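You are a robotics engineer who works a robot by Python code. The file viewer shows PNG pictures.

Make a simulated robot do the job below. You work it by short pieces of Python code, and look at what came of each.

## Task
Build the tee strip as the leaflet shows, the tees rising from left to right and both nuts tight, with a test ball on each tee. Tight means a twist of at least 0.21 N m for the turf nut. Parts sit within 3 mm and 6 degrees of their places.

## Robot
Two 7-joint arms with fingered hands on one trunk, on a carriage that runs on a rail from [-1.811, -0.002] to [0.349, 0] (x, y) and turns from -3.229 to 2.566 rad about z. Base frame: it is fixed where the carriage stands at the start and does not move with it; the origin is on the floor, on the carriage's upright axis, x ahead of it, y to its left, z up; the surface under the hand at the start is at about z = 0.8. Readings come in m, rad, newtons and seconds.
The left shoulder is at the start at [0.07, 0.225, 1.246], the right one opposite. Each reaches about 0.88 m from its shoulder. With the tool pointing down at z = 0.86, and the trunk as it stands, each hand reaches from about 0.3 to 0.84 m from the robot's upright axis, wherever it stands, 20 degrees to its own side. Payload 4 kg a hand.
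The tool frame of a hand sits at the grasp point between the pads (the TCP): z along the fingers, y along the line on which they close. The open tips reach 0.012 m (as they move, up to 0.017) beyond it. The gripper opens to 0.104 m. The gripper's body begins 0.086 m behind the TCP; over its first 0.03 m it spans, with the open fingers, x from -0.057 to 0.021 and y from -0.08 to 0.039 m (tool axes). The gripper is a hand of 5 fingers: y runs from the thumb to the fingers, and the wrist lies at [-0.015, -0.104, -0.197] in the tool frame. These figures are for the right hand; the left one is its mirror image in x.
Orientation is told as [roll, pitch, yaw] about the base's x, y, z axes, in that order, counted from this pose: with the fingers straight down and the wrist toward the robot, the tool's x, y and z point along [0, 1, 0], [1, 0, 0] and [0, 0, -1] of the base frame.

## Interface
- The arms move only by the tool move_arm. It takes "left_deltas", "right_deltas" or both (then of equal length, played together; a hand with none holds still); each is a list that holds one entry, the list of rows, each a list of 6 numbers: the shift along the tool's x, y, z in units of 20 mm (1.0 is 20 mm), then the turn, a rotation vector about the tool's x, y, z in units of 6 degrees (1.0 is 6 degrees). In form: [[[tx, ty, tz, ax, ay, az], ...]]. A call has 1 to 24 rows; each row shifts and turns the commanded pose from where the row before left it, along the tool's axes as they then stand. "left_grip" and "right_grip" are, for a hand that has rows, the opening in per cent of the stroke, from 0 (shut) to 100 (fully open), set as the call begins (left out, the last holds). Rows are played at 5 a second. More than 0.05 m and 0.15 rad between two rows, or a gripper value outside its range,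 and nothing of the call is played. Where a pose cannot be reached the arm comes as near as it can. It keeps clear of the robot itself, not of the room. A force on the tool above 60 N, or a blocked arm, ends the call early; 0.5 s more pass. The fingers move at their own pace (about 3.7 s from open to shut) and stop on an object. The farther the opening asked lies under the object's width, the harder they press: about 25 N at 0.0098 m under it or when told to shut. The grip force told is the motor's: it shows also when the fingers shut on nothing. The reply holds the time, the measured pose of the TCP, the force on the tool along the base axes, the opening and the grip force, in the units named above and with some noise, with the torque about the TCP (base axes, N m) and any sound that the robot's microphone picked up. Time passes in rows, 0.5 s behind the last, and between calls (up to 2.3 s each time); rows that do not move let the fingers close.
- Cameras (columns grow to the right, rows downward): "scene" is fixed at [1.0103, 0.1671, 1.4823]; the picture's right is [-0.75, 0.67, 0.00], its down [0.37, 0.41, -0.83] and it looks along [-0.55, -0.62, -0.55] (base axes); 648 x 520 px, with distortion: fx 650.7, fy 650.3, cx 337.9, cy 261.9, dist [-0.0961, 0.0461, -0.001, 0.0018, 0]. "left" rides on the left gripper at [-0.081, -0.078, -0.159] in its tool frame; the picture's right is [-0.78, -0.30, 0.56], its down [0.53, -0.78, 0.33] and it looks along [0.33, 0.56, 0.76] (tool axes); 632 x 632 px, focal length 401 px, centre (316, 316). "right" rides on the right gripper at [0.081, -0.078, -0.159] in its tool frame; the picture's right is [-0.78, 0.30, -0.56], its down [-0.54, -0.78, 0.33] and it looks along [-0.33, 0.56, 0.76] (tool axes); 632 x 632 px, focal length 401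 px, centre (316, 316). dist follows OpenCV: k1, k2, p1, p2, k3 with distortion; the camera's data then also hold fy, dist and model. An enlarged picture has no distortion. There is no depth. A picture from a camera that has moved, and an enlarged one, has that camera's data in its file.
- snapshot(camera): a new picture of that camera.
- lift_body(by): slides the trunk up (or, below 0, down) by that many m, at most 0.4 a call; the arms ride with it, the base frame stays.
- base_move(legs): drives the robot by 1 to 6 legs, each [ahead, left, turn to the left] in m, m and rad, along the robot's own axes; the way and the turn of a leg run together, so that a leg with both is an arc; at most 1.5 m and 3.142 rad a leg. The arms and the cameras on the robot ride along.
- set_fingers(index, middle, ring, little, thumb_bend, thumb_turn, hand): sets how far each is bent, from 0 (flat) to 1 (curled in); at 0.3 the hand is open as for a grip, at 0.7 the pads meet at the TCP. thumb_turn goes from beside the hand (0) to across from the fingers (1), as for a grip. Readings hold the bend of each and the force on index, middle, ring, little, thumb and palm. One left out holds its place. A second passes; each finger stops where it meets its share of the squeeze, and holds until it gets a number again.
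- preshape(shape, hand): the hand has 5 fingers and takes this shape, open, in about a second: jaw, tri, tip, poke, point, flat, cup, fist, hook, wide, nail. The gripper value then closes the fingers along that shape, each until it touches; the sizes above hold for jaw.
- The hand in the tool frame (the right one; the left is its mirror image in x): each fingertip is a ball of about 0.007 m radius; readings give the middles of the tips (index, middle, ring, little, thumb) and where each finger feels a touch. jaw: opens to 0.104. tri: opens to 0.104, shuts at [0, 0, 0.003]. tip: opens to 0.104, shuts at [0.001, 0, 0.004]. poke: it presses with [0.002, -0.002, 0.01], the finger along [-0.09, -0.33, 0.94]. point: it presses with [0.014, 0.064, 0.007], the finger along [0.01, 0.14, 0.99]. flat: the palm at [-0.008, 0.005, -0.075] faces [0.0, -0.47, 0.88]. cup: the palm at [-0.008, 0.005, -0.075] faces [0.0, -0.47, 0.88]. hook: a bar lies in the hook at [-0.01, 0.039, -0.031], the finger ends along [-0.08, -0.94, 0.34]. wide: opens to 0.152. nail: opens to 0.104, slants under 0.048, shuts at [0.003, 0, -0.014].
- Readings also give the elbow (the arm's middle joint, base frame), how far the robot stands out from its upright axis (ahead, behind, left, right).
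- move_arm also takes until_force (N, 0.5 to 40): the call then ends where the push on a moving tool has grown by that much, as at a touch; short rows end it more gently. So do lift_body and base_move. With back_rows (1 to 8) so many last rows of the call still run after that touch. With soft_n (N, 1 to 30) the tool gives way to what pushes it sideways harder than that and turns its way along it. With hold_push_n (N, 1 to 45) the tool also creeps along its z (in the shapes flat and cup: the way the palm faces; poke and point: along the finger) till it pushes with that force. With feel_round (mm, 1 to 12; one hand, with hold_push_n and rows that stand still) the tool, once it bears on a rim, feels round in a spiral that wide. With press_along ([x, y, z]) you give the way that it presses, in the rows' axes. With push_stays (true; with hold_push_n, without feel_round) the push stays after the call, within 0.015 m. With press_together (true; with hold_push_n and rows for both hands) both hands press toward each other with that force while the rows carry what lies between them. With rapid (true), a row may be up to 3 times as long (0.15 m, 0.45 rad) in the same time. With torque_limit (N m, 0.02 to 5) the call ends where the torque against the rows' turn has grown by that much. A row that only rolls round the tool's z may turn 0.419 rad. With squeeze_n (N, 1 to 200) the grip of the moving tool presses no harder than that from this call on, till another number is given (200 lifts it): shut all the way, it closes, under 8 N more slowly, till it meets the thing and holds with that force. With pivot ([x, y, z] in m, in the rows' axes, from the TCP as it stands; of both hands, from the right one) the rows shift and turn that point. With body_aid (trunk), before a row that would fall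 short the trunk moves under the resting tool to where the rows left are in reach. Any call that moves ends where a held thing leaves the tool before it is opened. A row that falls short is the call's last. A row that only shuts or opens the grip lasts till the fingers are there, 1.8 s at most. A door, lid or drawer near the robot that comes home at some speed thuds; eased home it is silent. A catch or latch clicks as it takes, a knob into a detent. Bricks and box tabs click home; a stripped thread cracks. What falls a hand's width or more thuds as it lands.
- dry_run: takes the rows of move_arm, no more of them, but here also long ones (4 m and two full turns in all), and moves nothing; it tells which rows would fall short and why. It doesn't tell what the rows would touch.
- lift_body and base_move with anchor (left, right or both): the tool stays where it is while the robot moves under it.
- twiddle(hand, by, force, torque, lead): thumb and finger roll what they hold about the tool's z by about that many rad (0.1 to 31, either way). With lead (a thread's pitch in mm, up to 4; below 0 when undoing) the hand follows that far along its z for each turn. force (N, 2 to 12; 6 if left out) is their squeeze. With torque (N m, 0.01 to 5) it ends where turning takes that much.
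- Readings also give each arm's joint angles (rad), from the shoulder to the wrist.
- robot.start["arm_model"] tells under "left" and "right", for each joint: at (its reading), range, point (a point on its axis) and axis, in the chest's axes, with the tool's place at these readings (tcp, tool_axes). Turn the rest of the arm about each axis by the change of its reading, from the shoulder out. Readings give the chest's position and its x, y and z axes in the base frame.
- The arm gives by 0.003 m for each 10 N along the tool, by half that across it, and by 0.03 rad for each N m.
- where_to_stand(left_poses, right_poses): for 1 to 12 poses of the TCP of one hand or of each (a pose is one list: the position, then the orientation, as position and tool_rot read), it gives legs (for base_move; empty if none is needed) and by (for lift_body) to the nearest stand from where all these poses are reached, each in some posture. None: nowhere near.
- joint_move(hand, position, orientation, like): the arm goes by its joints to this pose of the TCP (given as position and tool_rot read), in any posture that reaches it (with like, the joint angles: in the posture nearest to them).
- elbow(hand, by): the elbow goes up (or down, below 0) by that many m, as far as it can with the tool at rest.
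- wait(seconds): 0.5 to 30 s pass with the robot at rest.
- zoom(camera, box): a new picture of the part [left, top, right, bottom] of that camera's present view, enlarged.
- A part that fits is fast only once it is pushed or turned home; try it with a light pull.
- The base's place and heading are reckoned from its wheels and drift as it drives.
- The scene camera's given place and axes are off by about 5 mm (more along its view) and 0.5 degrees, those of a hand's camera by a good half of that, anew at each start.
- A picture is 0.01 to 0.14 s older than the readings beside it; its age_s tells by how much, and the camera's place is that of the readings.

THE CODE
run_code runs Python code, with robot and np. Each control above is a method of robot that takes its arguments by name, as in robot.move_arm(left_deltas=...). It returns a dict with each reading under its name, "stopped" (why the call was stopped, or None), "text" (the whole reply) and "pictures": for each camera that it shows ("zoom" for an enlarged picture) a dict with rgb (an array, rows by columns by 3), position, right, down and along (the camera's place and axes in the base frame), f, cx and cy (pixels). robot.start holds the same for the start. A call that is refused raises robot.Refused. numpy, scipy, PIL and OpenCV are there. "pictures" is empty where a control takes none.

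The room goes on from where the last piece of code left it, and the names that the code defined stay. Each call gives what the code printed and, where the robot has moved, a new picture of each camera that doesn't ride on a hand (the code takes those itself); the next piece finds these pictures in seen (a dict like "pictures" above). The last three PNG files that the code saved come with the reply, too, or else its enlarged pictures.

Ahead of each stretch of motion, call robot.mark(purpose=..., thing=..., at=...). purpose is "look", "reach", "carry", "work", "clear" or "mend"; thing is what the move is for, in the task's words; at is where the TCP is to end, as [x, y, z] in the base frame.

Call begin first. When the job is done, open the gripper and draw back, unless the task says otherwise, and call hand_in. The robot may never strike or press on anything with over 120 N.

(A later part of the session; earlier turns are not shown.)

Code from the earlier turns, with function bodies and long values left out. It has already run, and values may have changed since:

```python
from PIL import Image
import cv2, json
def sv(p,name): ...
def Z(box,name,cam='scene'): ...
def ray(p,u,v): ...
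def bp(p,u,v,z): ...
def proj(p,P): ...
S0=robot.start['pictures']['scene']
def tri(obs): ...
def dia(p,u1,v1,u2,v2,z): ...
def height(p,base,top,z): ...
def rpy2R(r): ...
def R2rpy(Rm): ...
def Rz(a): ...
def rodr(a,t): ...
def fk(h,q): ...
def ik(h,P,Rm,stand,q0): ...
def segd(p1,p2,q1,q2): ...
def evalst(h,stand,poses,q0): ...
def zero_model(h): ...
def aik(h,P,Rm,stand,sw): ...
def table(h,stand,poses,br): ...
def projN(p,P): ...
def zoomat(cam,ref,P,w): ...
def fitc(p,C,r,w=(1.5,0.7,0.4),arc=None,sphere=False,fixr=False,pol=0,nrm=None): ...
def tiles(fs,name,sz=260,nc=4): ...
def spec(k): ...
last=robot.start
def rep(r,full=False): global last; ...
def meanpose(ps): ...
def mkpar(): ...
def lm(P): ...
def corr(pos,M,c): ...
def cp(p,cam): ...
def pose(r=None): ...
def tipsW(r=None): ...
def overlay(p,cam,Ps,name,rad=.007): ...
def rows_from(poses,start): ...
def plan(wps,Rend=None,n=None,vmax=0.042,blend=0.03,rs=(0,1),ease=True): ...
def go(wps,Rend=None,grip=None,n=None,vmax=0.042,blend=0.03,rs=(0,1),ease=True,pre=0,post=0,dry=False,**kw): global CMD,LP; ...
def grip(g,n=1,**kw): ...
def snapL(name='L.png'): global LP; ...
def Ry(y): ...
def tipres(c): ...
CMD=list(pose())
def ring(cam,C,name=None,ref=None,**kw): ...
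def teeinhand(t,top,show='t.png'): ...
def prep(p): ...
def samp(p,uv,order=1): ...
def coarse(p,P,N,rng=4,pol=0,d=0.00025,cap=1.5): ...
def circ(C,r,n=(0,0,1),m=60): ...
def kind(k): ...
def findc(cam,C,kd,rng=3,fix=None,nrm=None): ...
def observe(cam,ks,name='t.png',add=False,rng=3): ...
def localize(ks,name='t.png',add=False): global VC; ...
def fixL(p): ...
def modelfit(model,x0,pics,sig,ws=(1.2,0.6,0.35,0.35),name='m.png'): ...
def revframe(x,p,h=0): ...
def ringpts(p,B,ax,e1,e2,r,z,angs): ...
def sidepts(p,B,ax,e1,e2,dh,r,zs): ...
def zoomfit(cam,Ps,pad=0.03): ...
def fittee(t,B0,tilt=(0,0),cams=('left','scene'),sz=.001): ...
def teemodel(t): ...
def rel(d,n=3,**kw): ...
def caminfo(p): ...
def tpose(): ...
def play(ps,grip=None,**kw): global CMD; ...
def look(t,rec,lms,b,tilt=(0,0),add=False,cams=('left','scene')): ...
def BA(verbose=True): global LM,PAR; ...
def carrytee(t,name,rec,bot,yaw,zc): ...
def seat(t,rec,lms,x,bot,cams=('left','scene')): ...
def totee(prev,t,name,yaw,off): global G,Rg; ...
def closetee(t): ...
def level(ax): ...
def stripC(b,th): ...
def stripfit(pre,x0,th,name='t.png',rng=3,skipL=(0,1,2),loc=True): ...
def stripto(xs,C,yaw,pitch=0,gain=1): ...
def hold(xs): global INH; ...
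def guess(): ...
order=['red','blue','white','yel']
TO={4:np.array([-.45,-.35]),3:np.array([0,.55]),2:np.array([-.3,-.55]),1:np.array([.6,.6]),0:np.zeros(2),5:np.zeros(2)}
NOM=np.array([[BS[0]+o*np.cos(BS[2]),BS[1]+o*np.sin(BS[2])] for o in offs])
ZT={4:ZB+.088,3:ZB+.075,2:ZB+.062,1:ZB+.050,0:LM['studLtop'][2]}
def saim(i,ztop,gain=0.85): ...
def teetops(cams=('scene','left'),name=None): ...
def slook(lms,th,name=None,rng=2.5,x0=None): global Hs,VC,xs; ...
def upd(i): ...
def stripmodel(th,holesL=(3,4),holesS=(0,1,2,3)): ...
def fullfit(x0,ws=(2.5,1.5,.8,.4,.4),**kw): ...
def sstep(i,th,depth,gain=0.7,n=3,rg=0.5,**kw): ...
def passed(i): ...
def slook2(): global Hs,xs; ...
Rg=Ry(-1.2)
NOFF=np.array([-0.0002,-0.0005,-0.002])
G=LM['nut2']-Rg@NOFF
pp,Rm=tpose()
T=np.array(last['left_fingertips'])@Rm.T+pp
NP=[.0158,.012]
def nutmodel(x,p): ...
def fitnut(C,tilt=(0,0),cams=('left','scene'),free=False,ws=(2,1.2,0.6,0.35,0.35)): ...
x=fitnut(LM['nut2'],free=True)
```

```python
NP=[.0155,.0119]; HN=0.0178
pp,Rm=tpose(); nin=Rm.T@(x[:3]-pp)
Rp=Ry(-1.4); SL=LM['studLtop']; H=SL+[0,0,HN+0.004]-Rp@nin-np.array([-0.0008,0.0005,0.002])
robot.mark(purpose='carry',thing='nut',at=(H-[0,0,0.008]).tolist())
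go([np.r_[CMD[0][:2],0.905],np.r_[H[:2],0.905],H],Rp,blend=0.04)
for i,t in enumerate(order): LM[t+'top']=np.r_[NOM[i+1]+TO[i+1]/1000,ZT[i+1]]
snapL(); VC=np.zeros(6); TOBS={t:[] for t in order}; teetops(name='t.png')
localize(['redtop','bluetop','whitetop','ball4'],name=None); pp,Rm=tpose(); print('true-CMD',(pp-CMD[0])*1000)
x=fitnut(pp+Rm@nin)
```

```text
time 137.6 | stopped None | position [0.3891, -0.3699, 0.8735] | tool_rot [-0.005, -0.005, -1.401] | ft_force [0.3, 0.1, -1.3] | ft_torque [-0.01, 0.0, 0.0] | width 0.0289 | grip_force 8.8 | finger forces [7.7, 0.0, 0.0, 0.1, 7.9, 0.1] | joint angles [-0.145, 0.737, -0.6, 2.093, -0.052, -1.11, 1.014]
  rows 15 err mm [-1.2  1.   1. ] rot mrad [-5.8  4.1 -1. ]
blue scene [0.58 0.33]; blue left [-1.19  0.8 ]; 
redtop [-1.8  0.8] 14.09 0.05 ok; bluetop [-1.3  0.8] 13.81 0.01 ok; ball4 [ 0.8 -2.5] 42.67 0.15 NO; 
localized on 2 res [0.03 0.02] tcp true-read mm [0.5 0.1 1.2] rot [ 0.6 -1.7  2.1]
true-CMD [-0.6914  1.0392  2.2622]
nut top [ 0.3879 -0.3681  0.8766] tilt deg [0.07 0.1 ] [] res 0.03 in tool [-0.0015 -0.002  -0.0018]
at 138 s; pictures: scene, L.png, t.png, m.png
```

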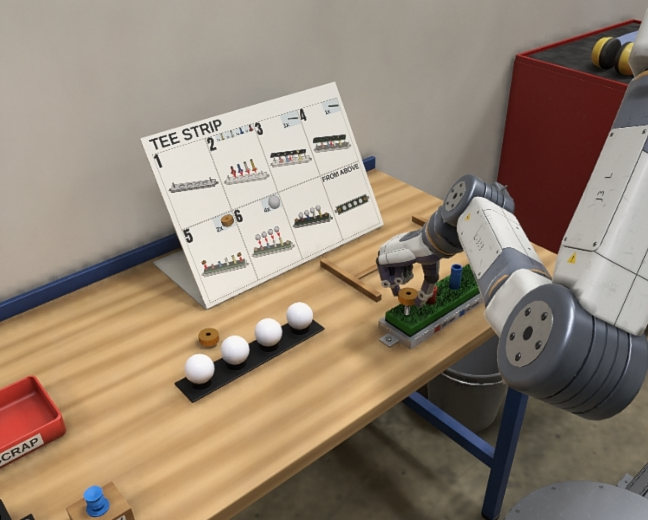

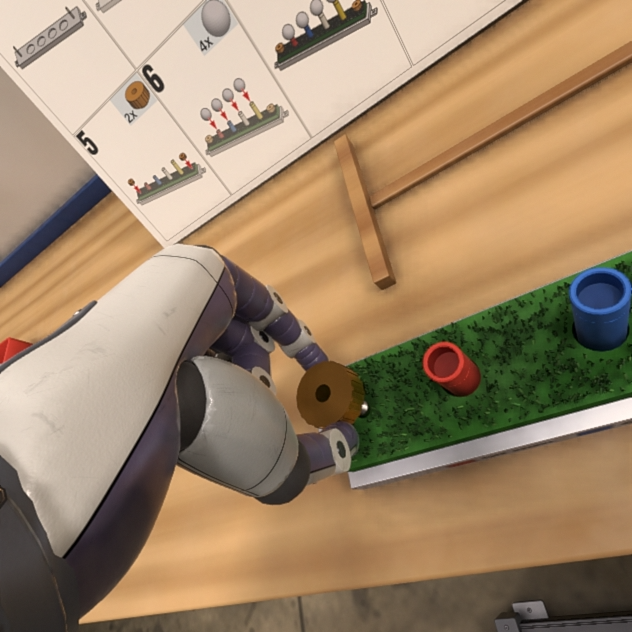

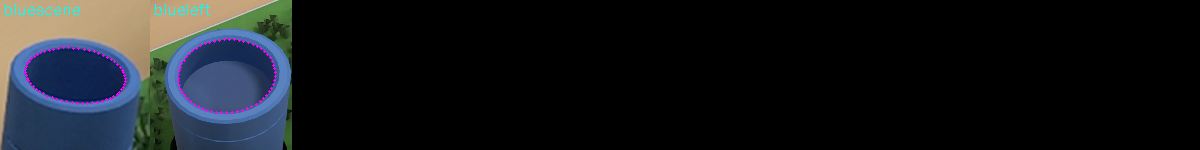

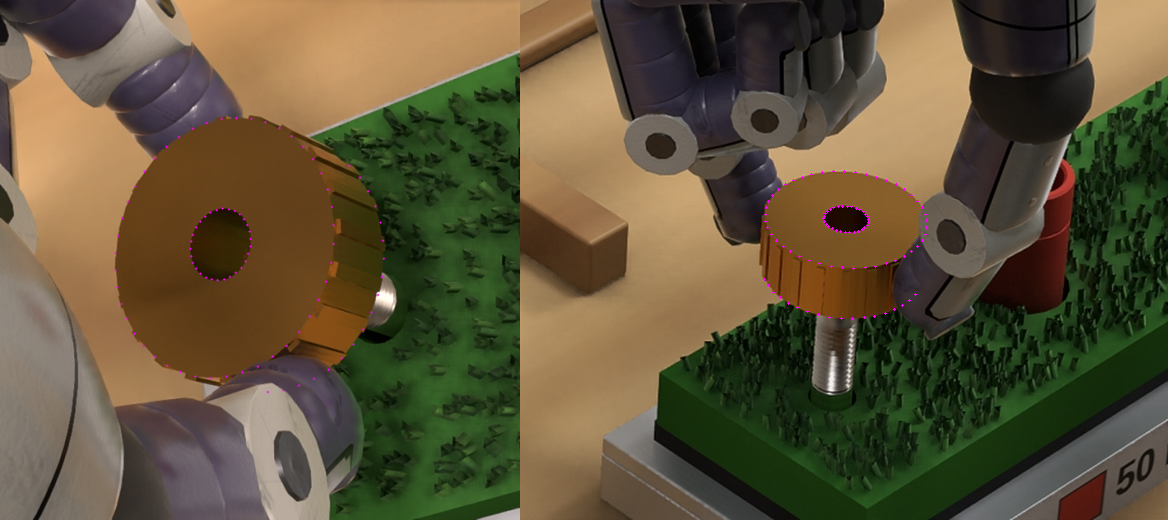

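```python
print(SL)
c=CMD[0].copy(); z0=pp[2]
play([(c+[0,-0.0002,-d/1000],None) for d in (2,4,5.5,7,8.5,10,11.5,13)],until_force=2.5)
def nutlook(lms,S,C=None,tilt=(0,0),cams=('left','scene')):
    global pp,Rm
    snapL(None); localize(lms,name=None); pp,Rm=tpose(); print('true-CMD',((pp-CMD[0])*1000).round(1))
    x=fitnut(pp+Rm@nin if C is None else C,tilt,cams); print('nut top - stud top mm',((x[:3]-S)*1000).round(2)); return x
x=nutlook(['redtop','bluetop'],SL); print(last['text'].split('right_position')[0]); print(last['text'].split('right_elbow')[1])
```

```text
[ 0.3879 -0.3684  0.8548]
time 139.7 | stopped None | position [0.3886, -0.3704, 0.859] | tool_rot [-0.005, -0.005, -1.397] | ft_force [1.2, -0.2, -1.4] | ft_torque [0.01, 0.01, 0.01] | width 0.0289 | grip_force 9.6 | finger forces [8.0, 0.0, 0.0, 0.0, 7.8, 0.0] | joint angles [-0.148, 0.719, -0.609, 2.054, -0.072, -1.079, 1.018]
  rows 8 err mm [-1.7  0.7 -0.5] rot mrad [-5.8  4.1  3. ]
redtop [-0.3 -0.3] 14.13 0.05 ok; bluetop [-0.1 -0.3] 13.87 0.01 ok; 
localized on 2 res [0.02 0.02] tcp true-read mm [0.5 0.6 2.5] rot [ 1.9 -2.3 -1.3]
true-CMD [-1.2  1.2  2. ]
nut top [ 0.3876 -0.368   0.8629] tilt deg [-1.79 -0.01] [] res 0.09 in tool [-0.0012 -0.0021 -0.0014]
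nut top - stud top mm [-0.3   0.47  8.1 ]
time: 139.7
left_position: [0.3886, -0.3704, 0.859]
left_tool_rot: [-0.005, -0.005, -1.397]
left_ft_force: [1.2, -0.2, -1.4]
left_ft_torque: [0.01, 0.01, 0.01]
left_width: 0.0289
left_grip_force: 9.6
left_shape: tip
left_bend: [0.61, 1.0, 1.0, 1.0, 0.58, 1.0]
left_finger forces: [8.0, 0.0, 0.0, 0.0, 7.8, 0.0]
left_fingertips: [[-0.001, 0.019, 0.0026], [0.0074, -0.0018, -0.0583], [0.025, -0.0038, -0.0666], [0.0375, -0.0057, -0.0699], [0.001, -0.0232, 0.0031]]
left_touch: [[-0.0019, 0.0144, 0.0025], -, -, -, [-0.0002, -0.0169, 0.0026]]
left_joint angles: [-0.148, 0.719, -0.609, 2.054, -0.072, -1.079, 1.018]
left_elbow: [0.5816, -0.0113, 1.1033]

: [-0.3066, -0.0152, 1.6144]
left joints allow a turn about the tool's z of: [4.712, -1.745]
trunk travel left (down, up): [-0.862, 0.078]
robot x, y, heading: [0.1352, -0.0042, -1.491]
stands out: [0.436, 0.297, 0.52, 2.17]
chest position: [0.1374, 0.0001, 1.3668]
chest axes: [[0.0797, -0.9968, -0.0001], [0.9968, 0.0797, -0.0001], [0.0001, -0.0001, 1.0]]
at 140 s; pictures: scene, m.png
```

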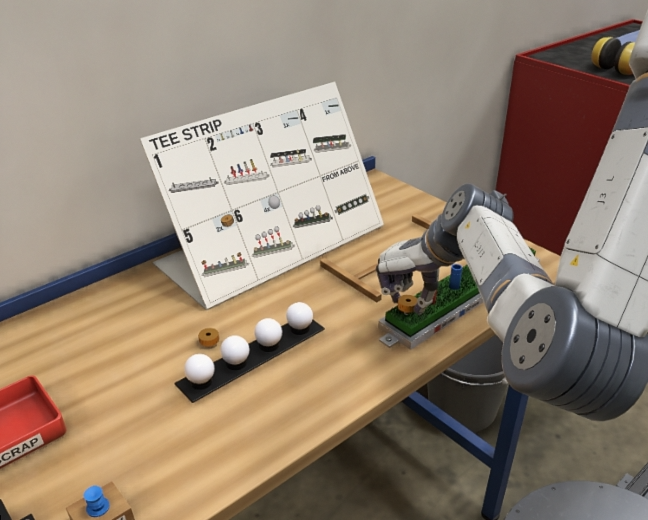

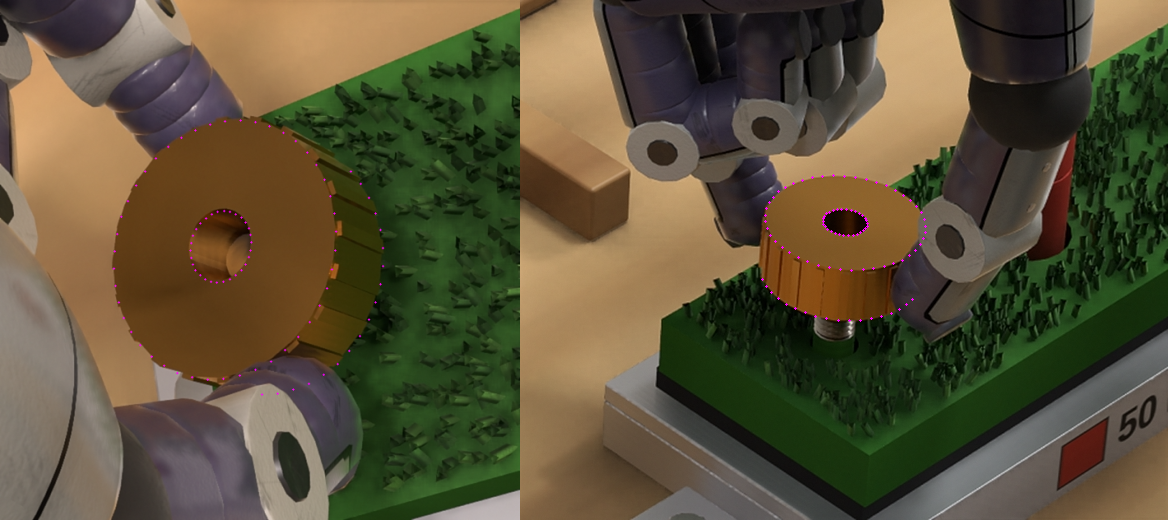

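```python
c=CMD[0].copy()
play([(c+[0.0001,-0.0003,-d/1000],None) for d in (1,2,3,4,5,6,7)],until_force=2.5)
x=nutlook(['redtop','bluetop'],SL)
```

```text
time 141.7 | stopped stopped in row 7 (left hand): the force on the tool changed by as much as was asked; the commanded pose now lies on the row's line, as far along as the tool got | position [0.3891, -0.3719, 0.857] | tool_rot [-0.005, -0.006, -1.397] | ft_force [-0.3, -0.3, 1.4] | ft_torque [-0.03, -0.02, 0.04] | width 0.0278 | grip_force 9.1 | finger forces [7.9, 0.0, 0.1, 0.0, 7.3, 0.0] | joint angles [-0.152, 0.717, -0.607, 2.042, -0.075, -1.066, 1.019]
  rows 7 err mm [-1.3 -0.5  4.5] rot mrad [-6.8  3.9  3. ]
redtop [-1.5  0.2] 14.05 0.05 ok; bluetop [-0.9  0. ] 13.81 0.01 ok; 
localized on 2 res [0.06 0.05] tcp true-read mm [0.9 2.1 0.6] rot [ 1.2 -0.  -0.5]
true-CMD [-0.4  1.6  5.1]
nut top [ 0.3884 -0.3681  0.8593] tilt deg [-0.1   0.01] [] res 0.07 in tool [-0.0013 -0.002  -0.0017]
nut top - stud top mm [0.51 0.37 4.48]
at 142 s; pictures: scene, m.png
```

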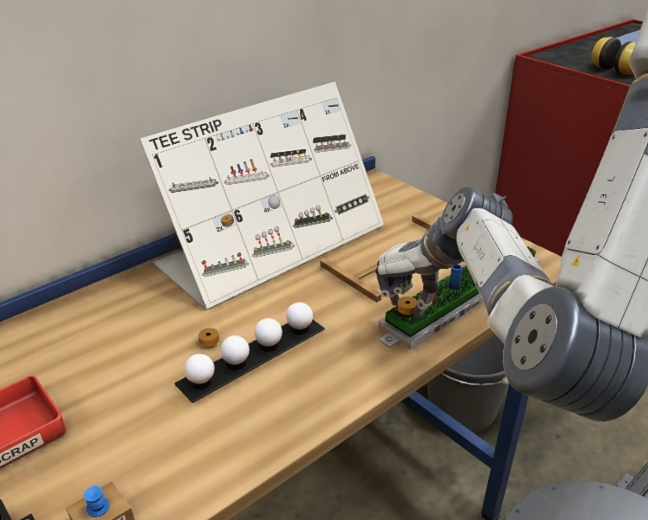

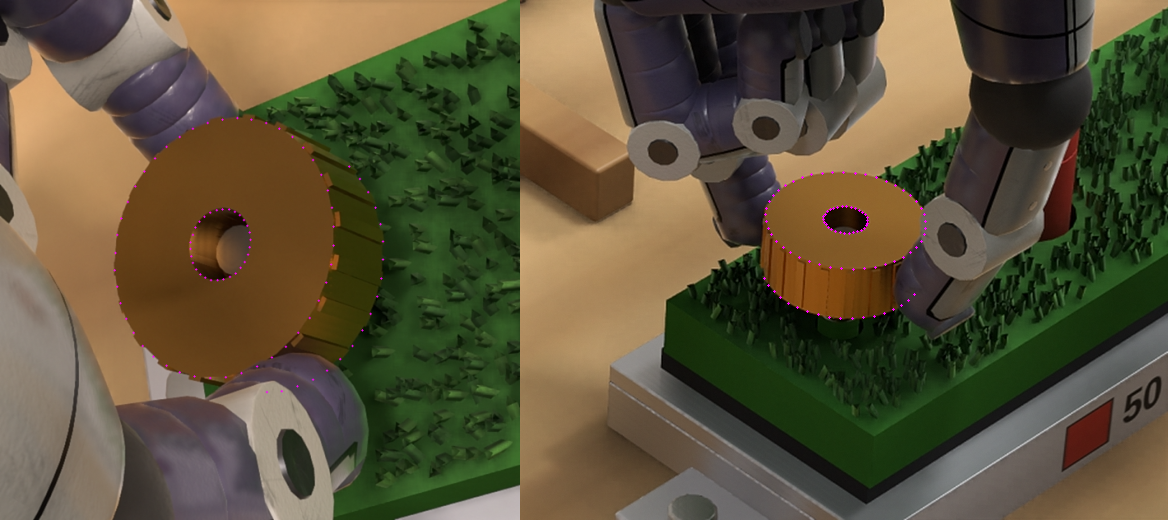

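```python
CMD[0][2]=pp[2]-0.0025
robot.mark(purpose='work',thing='nut',at=[pp[0],pp[1],0.850])
r=rep(robot.twiddle(hand='left',by=6.28,force=6,lead=1.25)); print({k:v for k,v in r.items() if not k.startswith(('right','text','chest','pictures'))})
x=nutlook(['redtop','bluetop'],SL,C=x[:3]-[0,0,0.001])
```

```text
time 164.1 | stopped None | position [0.3896, -0.3711, 0.8558] | tool_rot [-0.005, -0.006, -1.397] | ft_force [-0.2, -0.3, -0.3] | ft_torque [-0.03, 0.01, -0.02] | width 0.0374 | grip_force 0.0 | finger forces [0.1, 0.0, 0.1, 0.0, 0.0, 0.1] | joint angles [-0.148, 0.714, -0.609, 2.037, -0.077, -1.065, 1.018]
{'stopped': None, 'time': 164.1, 'left_position': [0.3896, -0.3711, 0.8558], 'left_tool_rot': [-0.005, -0.006, -1.397], 'left_ft_force': [-0.2, -0.3, -0.3], 'left_ft_torque': [-0.03, 0.01, -0.02], 'left_width': 0.0374, 'left_grip_force': 0.0, 'left_shape': 'tip', 'left_bend': [0.57, 0.95, 0.98, 0.99, 0.55, 1.0], 'left_finger forces': [0.1, 0.0, 0.1, 0.0, 0.0, 0.1], 'left_fingertips': [[-0.0004, 0.0248, 0.0043], [0.0084, -0.0039, -0.0512], [0.0249, -0.0053, -0.059], [0.037, -0.0066, -0.0654], [0.0014, -0.0261, 0.0028]], 'left_joint angles': [-0.148, 0.714, -0.609, 2.037, -0.077, -1.065, 1.018], 'left_elbow': [0.5783, -0.0106, 1.1032], 'trunk travel left (down, up)': [-0.862, 0.078], 'robot x, y, heading': [0.1352, -0.0042, -1.491], 'stands out': [0.44, 0.297, 0.518, 2.17], 'fingers rolled': 6.283, 'strokes': 11}
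redtop [-2.7  1.1] 14.03 0.05 ok; bluetop [-2.   1.1] 13.79 0.01 ok; 
localized on 2 res [0.03 0.01] tcp true-read mm [0.  0.6 0.8] rot [ 0.5 -0.9 -1.4]
true-CMD [-0.8  0.9  1.5]
nut top [ 0.3884 -0.3681  0.8578] tilt deg [-0.17  0.48] [] res 0.10 in tool [-0.0008 -0.0025 -0.0012]
nut top - stud top mm [0.55 0.3  2.98]
at 164 s; pictures: scene, m.png
```

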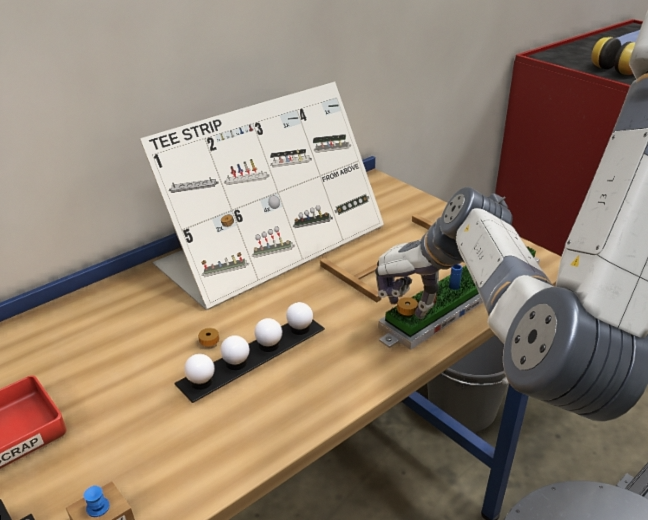

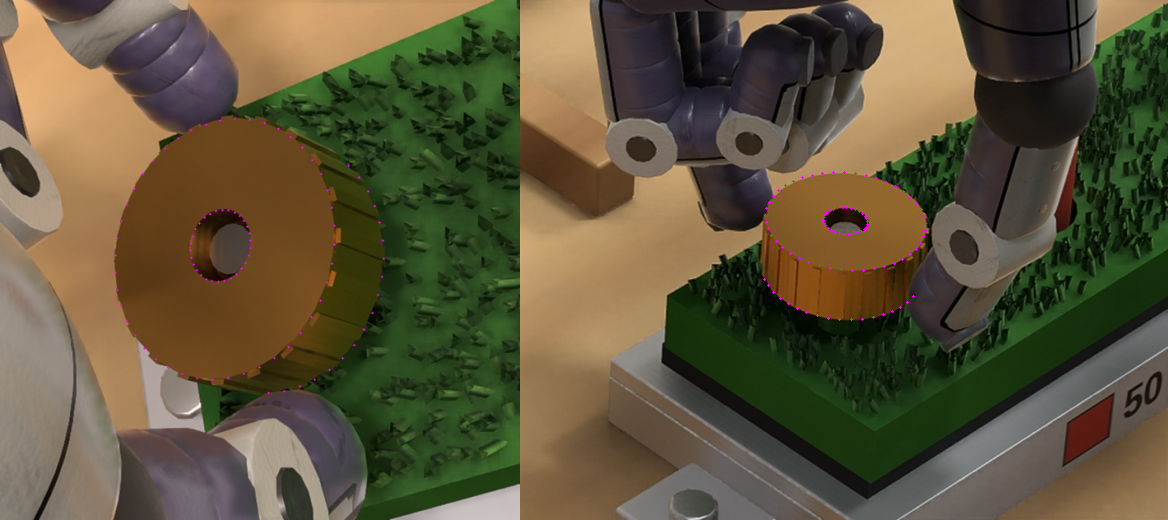

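```python
def tw(**kw):
    r=rep(robot.twiddle(hand='left',**kw)); print({k:v for k,v in r.items() if not k.startswith(('right','left_','text','chest','pictures','trunk','robot','stands'))}); return r
r=tw(by=17,force=6,lead=1.3)
x=nutlook(['redtop','bluetop'],SL,C=x[:3]-[0,0,r['fingers rolled']/6.283*0.0013])
```

```text
time 220.0 | stopped None | position [0.3902, -0.3713, 0.8518] | tool_rot [-0.005, -0.004, -1.4] | ft_force [-0.1, 0.2, -0.1] | ft_torque [0.01, -0.02, -0.04] | width 0.0381 | grip_force 0.1 | finger forces [0.1, 0.0, 0.0, 0.0, 0.0, 0.0] | joint angles [-0.15, 0.709, -0.611, 2.025, -0.082, -1.054, 1.019]
{'stopped': None, 'time': 220.0, 'fingers rolled': 16.982, 'strokes': 27}
redtop [-1.2 -0.3] 14.11 0.05 ok; bluetop [-0.9 -0.4] 13.86 0.01 ok; 
localized on 2 res [0.03 0.02] tcp true-read mm [-0.5  0.9  1. ] rot [-1.2 -1.7  2.3]
true-CMD [-0.7  1.  -2.3]
nut top [ 0.3884 -0.3681  0.8543] tilt deg [-0.05  0.57] [] res 0.07 in tool [-0.0009 -0.0025 -0.0015]
nut top - stud top mm [ 0.56  0.32 -0.52]
at 220 s; pictures: scene, m.png
```

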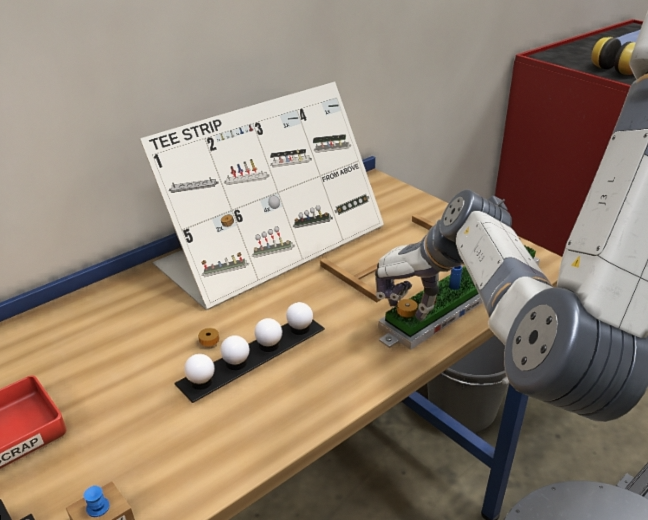

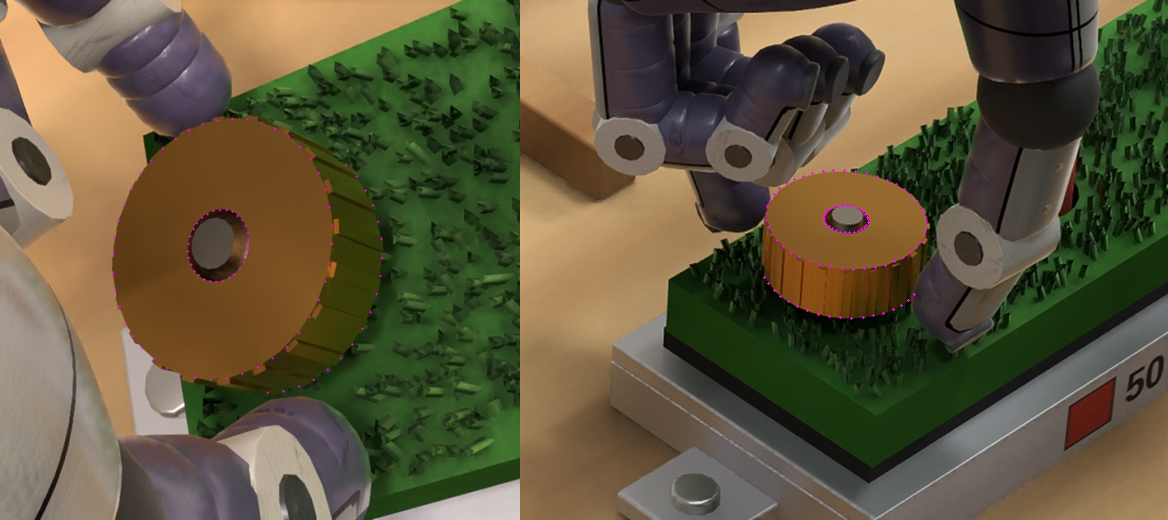

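```python
r=tw(by=18,force=6,lead=1.25,torque=0.28); print(r['text'].split('chest axes')[1])
x=nutlook(['redtop','bluetop'],SL,C=x[:3]-[0,0,r['fingers rolled']/6.283*0.00125])
```

```text
time 281.6 | stopped None | position [0.3891, -0.37, 0.8479] | tool_rot [-0.005, -0.004, -1.4] | ft_force [-0.2, 1.2, 0.9] | ft_torque [-0.01, 0.0, 0.03] | width 0.0315 | grip_force 0.0 | finger forces [0.9, 0.0, 0.0, 0.0, 0.3, 0.0] | joint angles [-0.152, 0.705, -0.613, 2.018, -0.086, -1.049, 1.019]
{'stopped': None, 'time': 281.6, 'fingers rolled': 17.698, 'strokes': 30}
: [[0.0797, -0.9968, 0.0001], [0.9968, 0.0797, 0.0], [0.0, 0.0001, 1.0]]
fingers rolled: 17.698
strokes: 30
redtop [-0.6  0. ] 14.12 0.06 ok; bluetop [-0.3  0.1] 13.87 0.01 ok; 
localized on 2 res [0.02 0.01] tcp true-read mm [ 0.6 -0.3  2.4] rot [-1.7 -1.9  1.5]
true-CMD [-0.7  1.1 -4.8]
nut top [ 0.3902 -0.3693  0.8512] tilt deg [-2.11  0.53] [] res 0.11 in tool [ 0.0006 -0.0009 -0.0009]
nut top - stud top mm [ 2.3  -0.85 -3.57]
at 282 s; pictures: scene, m.png
```

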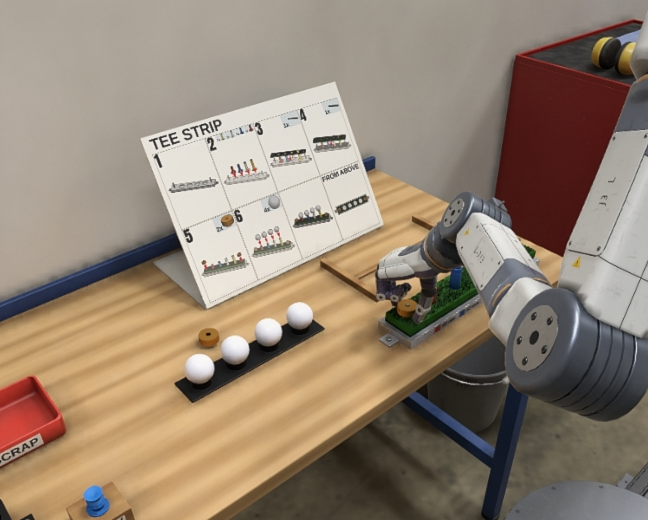

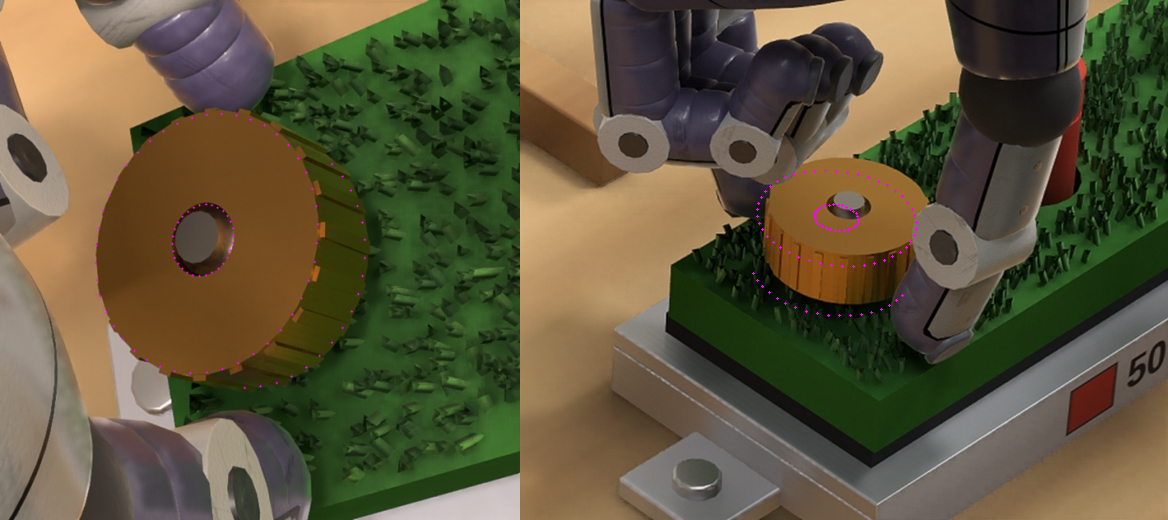

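```python
x=nutlook(['redtop','bluetop'],SL,C=SL+[0.0005,0,-0.001])
p=zoomfit('scene',[SL-[0,0,.012]],0.02); Image.fromarray((255*(p['rgb']/255.)**0.6).astype(np.uint8)).save('a.png')
print(last['left_fingertips'],last.get('left_touch'))
```

```text
redtop [-0.6  0.1] 14.12 0.05 ok; bluetop [-0.3  0.1] 13.87 0.01 ok; 
localized on 2 res [0.02 0.01] tcp true-read mm [ 0.6 -0.3  2.4] rot [-1.7 -1.9  1.5]
true-CMD [-0.7  1.1 -4.8]
nut top [ 0.3884 -0.3682  0.8541] tilt deg [-0.01  0.64] [] res 0.08 in tool [-0.0009 -0.0022 -0.0038]
nut top - stud top mm [ 0.58  0.24 -0.7 ]
[[-0.0074, 0.0239, 0.0044], [0.0093, -0.0027, -0.0467], [0.0255, -0.0056, -0.0548], [0.0364, -0.0076, -0.0621], [0.008, -0.0268, 0.0038]] [[-0.0101, 0.0239, 0.0123], None, None, None, [0.009, -0.0289, 0.0115]]
at 282 s; pictures: m.png, a.png
```

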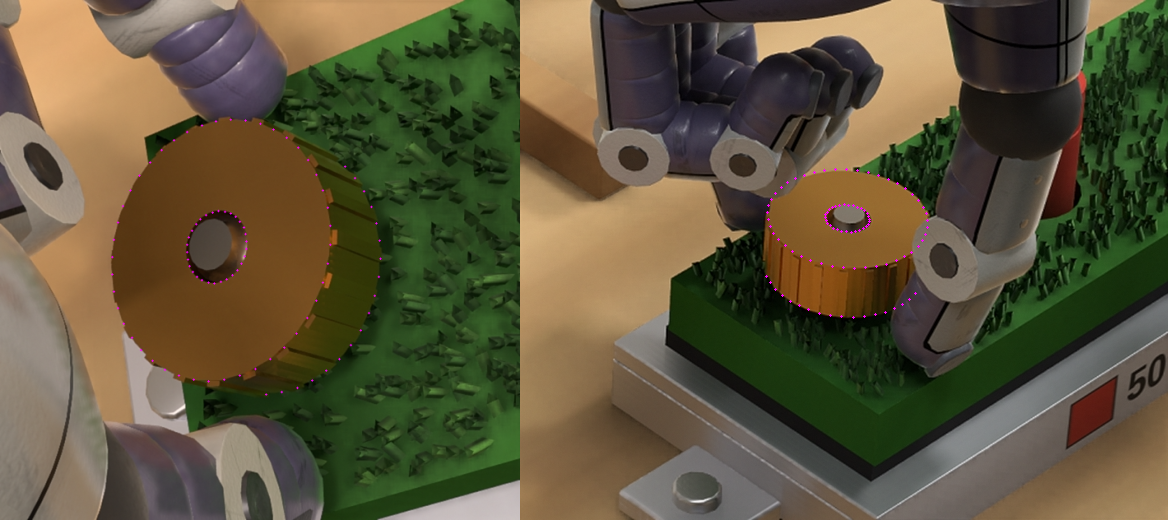

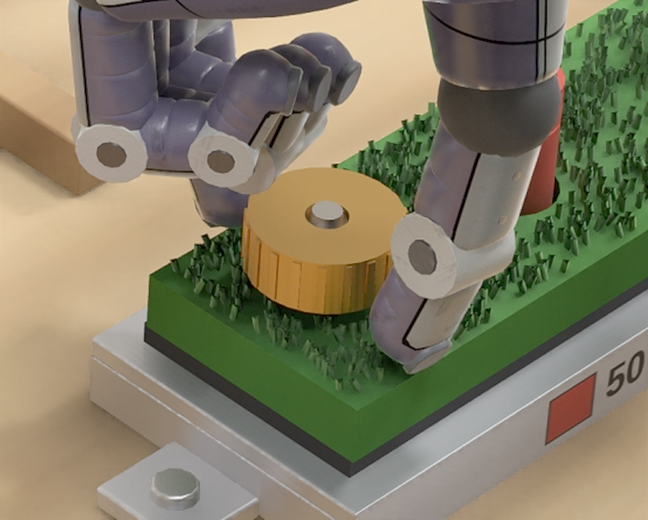

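```python
CMD[0][2]=pp[2]-0.002
robot.mark(purpose='work',thing='nut',at=[pp[0],pp[1],0.8525])
play([(CMD[0]+Rm@[-0.0008,-0.0008,-0.0024],None)]*2,grip=36); print(last['left_fingertips'])
r=grip(0,n=1,squeeze_n=25); print(r.get('left_touch'))
x=nutlook(['redtop','bluetop'],SL,C=x[:3])
```

```text
time 282.3 | stopped None | position [0.3887, -0.3706, 0.8514] | tool_rot [-0.005, -0.006, -1.398] | ft_force [-0.8, -0.6, -0.1] | ft_torque [-0.02, -0.03, 0.0] | width 0.0381 | grip_force 0.0 | finger forces [0.0, 0.1, 0.1, 0.0, 0.1, 0.0] | joint angles [-0.15, 0.707, -0.611, 2.025, -0.082, -1.056, 1.018]
  rows 2 err mm [-0.8  0.1  0.7] rot mrad [-6.8  3.9  2. ]
[[0.0007, 0.0249, 0.0035], [0.0098, -0.0051, -0.0477], [0.0245, -0.006, -0.0561], [0.0364, -0.0076, -0.0621], [-0.0011, -0.0279, 0.0032]]
time 283.7 | stopped None | position [0.3892, -0.3704, 0.8518] | tool_rot [-0.005, -0.005, -1.393] | ft_force [2.5, 0.5, 0.5] | ft_torque [0.0, -0.01, 0.1] | width 0.0243 | grip_force 24.7 | finger forces [23.7, 0.0, 0.0, 0.1, 23.5, 0.0] | joint angles [-0.15, 0.705, -0.609, 2.025, -0.086, -1.058, 1.019]
  tips [[-0.0013, 0.0172, 0.0037], [0.0077, -0.0042, -0.0528], [0.0239, -0.0074, -0.0601], [0.035, -0.0073, -0.066], [-0.0017, -0.0216, 0.0031]]
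[[-0.0023, 0.0136, 0.0049], None, None, None, [0.0001, -0.0177, 0.0025]]
redtop [-1.1 -0. ] 14.06 0.05 ok; bluetop [-0.6 -0.1] 13.81 0.01 ok; 
localized on 2 res [0.03 0.03] tcp true-read mm [ 0.6 -0.1  0.7] rot [ 1.  -2.2 -1.7]
true-CMD [0.3 0.2 1.9]
nut top [ 0.3884 -0.3681  0.854 ] tilt deg [-0.02  0.31] [] res 0.09 in tool [-0.001  -0.0026 -0.0015]
nut top - stud top mm [ 0.54  0.29 -0.77]
at 284 s; pictures: scene, m.png
```

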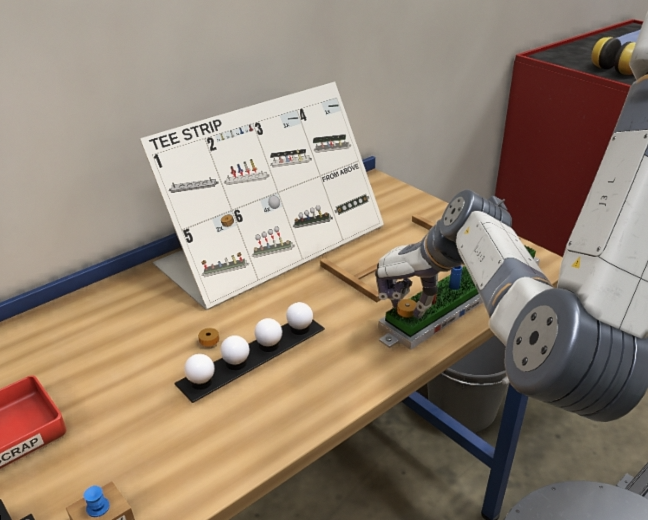

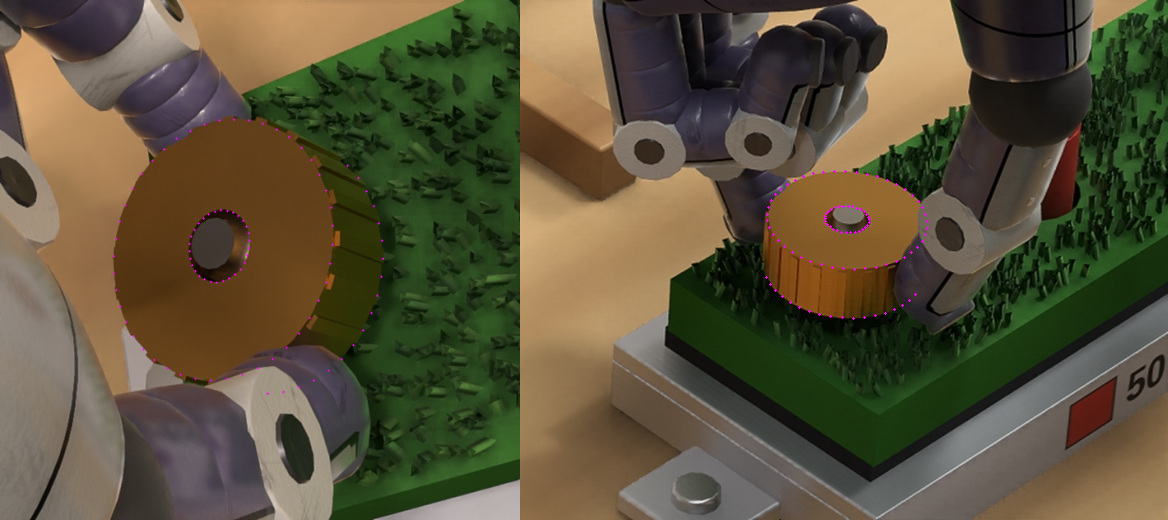

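```python
def turn(deg,n,lim,C):
    global CMD
    pp,Rm=tpose(); pv=Rm.T@(C-pp); pv[2]=0
    y0=last['left_tool_rot'][2]
    kw={} if lim is None else dict(torque_limit=lim)
    r=rep(robot.move_arm(left_deltas=[[[0,0,0,0,0,deg/6]]*n],pivot=pv.tolist(),**kw))
    a=np.radians(deg*n) if not r['stopped'] else y0-r['left_tool_rot'][2]
    Q=CMD[1]@Rz(a); CMD=[CMD[0]+CMD[1]@pv-Q@pv,Q]
    print('turned deg',np.degrees(y0-r['left_tool_rot'][2]).round(1),r['left_fingertips'][0],r['left_fingertips'][4],r.get('left_touch'),r['text'].split('chest axes')[1].split('\n',1)[1:])
    return r
pA=zoomfit('scene',[SL-[0,0,.006]],0.02)
r=turn(2,24,0.17,x[:3])
pB=zoomfit('scene',[SL-[0,0,.006]],0.02)
Image.fromarray(np.hstack([cv2.resize(p['rgb'][150:370,200:450],None,fx=2.5,fy=2.5,interpolation=cv2.INTER_CUBIC) for p in (pA,pB)])).save('a.png')
x=nutlook(['redtop','bluetop'],SL,C=x[:3])
```

```text
time 291.0 | stopped stopped in row 19 (left hand): the torque grew by the amount asked; the commanded pose is now the measured one | position [0.3922, -0.3734, 0.851] | tool_rot [0.014, -0.002, -2.019] | ft_force [4.4, -2.5, -0.2] | ft_torque [-0.06, -0.01, 0.18] | width 0.0223 | grip_force 24.3 | finger forces [21.8, 0.0, 0.1, 0.1, 20.2, 0.0] | joint angles [0.073, 0.986, -0.85, 1.953, 0.37, -0.635, 0.497]
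turned deg 35.9 [0.0001, 0.0173, 0.0043] [-0.0014, -0.0205, 0.0023] [[-0.0021, 0.014, 0.0039], None, None, None, [-0.0023, -0.0159, 0.0017]] ['stopped in row 19 (left hand): the torque grew by the amount asked; the commanded pose is now the measured one']
redtop [-0.4 -1.2] 13.83 0.02 ok; bluetop [-0.  -1.1] 13.82 0.01 ok; 
localized on 2 res [0.04 0.04] tcp true-read mm [0.9 1.  0.9] rot [1.  1.8 0.3]
true-CMD [ 5.3 -1.3  1.2]
nut top [ 0.3883 -0.3681  0.8539] tilt deg [-0.25 -0.21] [] res 0.05 in tool [-0.0062 -0.0018 -0.0021]
nut top - stud top mm [ 0.4   0.34 -0.91]
at 291 s; pictures: scene, a.png, m.png
```

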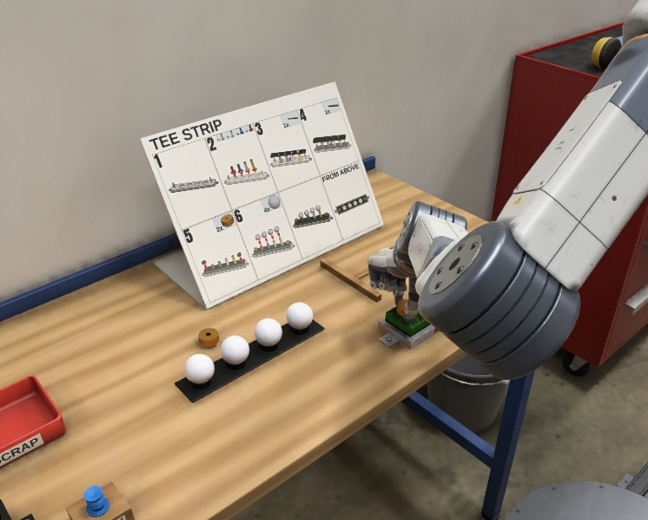

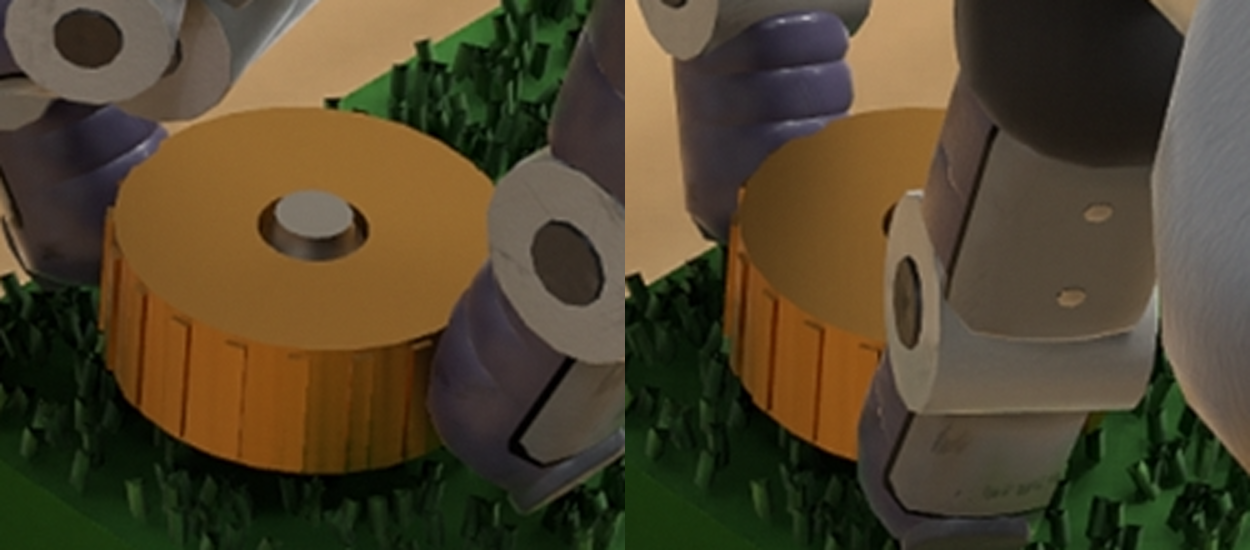

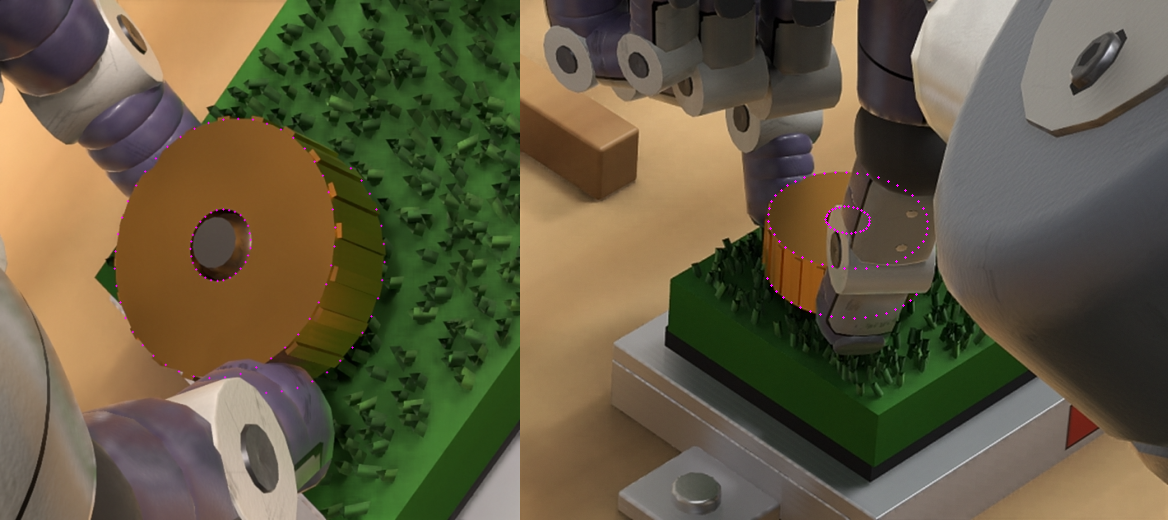

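```python
CMD=[pp-np.array([-0.0003,0.0005,0.0012]),Rm.copy()]
NC=x[:3].copy(); Q=Ry(-1.7); NG=np.array([-0.0008,-0.002,-0.0018])
tg=NC-Q@NG-np.array([-0.0003,0.0005,0.0015])
go([tg],Q,grip=38,n=4,pre=1)
x=nutlook(['redtop','bluetop'],SL,C=x[:3])
```

```text
time 293.9 | stopped None | position [0.3855, -0.3707, 0.8525] | tool_rot [0.003, 0.001, -1.704] | ft_force [0.6, -0.5, 0.5] | ft_torque [-0.02, -0.02, 0.02] | width 0.0412 | grip_force 0.0 | finger forces [0.0, 0.0, 0.0, 0.0, 0.0, 0.0] | joint angles [-0.082, 0.843, -0.688, 2.011, 0.108, -0.859, 0.796]
  rows 5 err mm [-3.6 -0.   1.9] rot mrad [ 0.6 -3.1 -4. ]
redtop [-0.4 -0.5] 14.01 0.05 ok; bluetop [-0.  -0.4] 13.84 0.01 ok; 
localized on 2 res [0.03 0.03] tcp true-read mm [0.8 1.1 1.1] rot [-1.4  0.8  0.7]
true-CMD [-2.8  1.1  3.1]
nut top [ 0.3884 -0.3681  0.8542] tilt deg [0.09 0.29] [] res 0.07 in tool [ 0.0019 -0.0017 -0.0006]
nut top - stud top mm [ 0.52  0.3  -0.59]
at 294 s; pictures: scene, m.png
```

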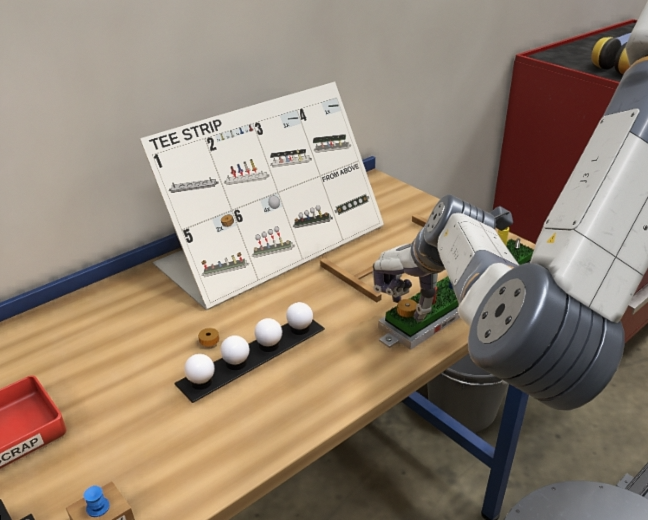

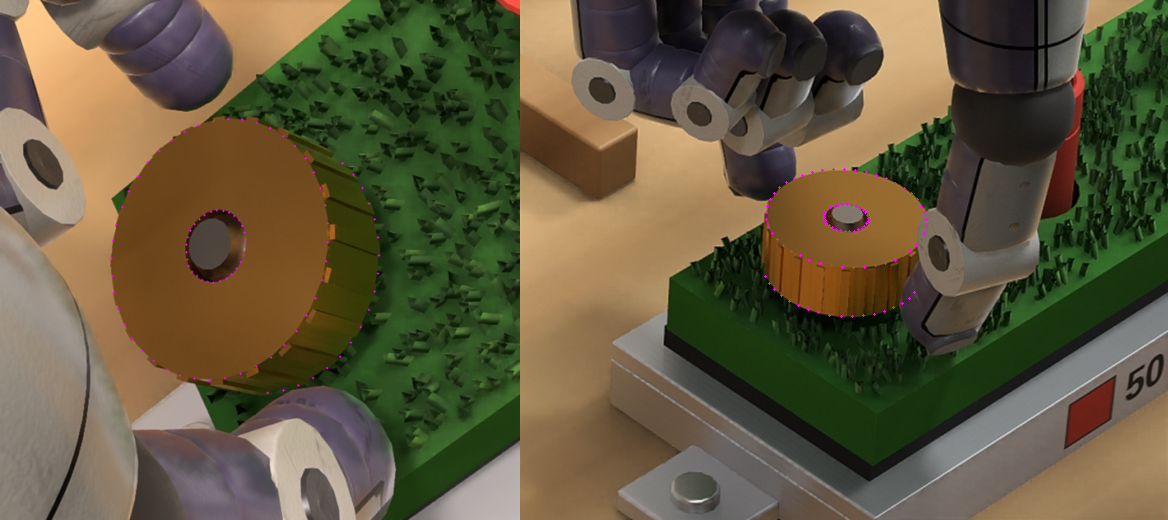

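```python
def nutz(p,C):
    a=fitc(p,C,.0155,w=(0.8,0.4,0.3),arc=[(140,215)],fixr=True); b=fitc(p,C,.00427,w=(0.6,0.3,0.3),arc=(-110,110),fixr=True,pol=1)
    out=[]
    for f in (a,b):
        o,d=ray(p,*f['uv']); t=np.dot(C[:2]-o[:2],d[:2])/np.dot(d[:2],d[:2]); out.append(((o+d*t)[2]-C[2])*1000)
    return np.round(out,3)
def unwrap(p,C,r=.0159):
    a=np.radians(np.arange(-40,125,0.2)); z=np.linspace(0.001,-0.013,70)
    P=C+np.stack([r*np.cos(a)[None]+0*z[:,None],r*np.sin(a)[None]+0*z[:,None],z[:,None]+0*a[None]],-1); uv=projN(p,P.reshape(-1,3)).reshape(len(z),-1,2).astype(np.float32)
    return cv2.remap(p['rgb'],uv[...,0],uv[...,1],cv2.INTER_CUBIC)
NC=np.array([0.3884,-0.3681,0.8541])
pC=zoomfit('scene',[SL-[0,0,.006]],0.02)
print(nutz(pA,NC),nutz(pC,NC),nutz(zoomfit('scene',[SL-[0,0,.005]],0.02),NC))
Image.fromarray(np.vstack([unwrap(p,NC) for p in (pA,pB,pC)])).resize((1240,420)).save('a.png')
```

```text
[-0.112 -0.136] [0.07  0.056] [0.045 0.027]
at 294 s; pictures: a.png
```

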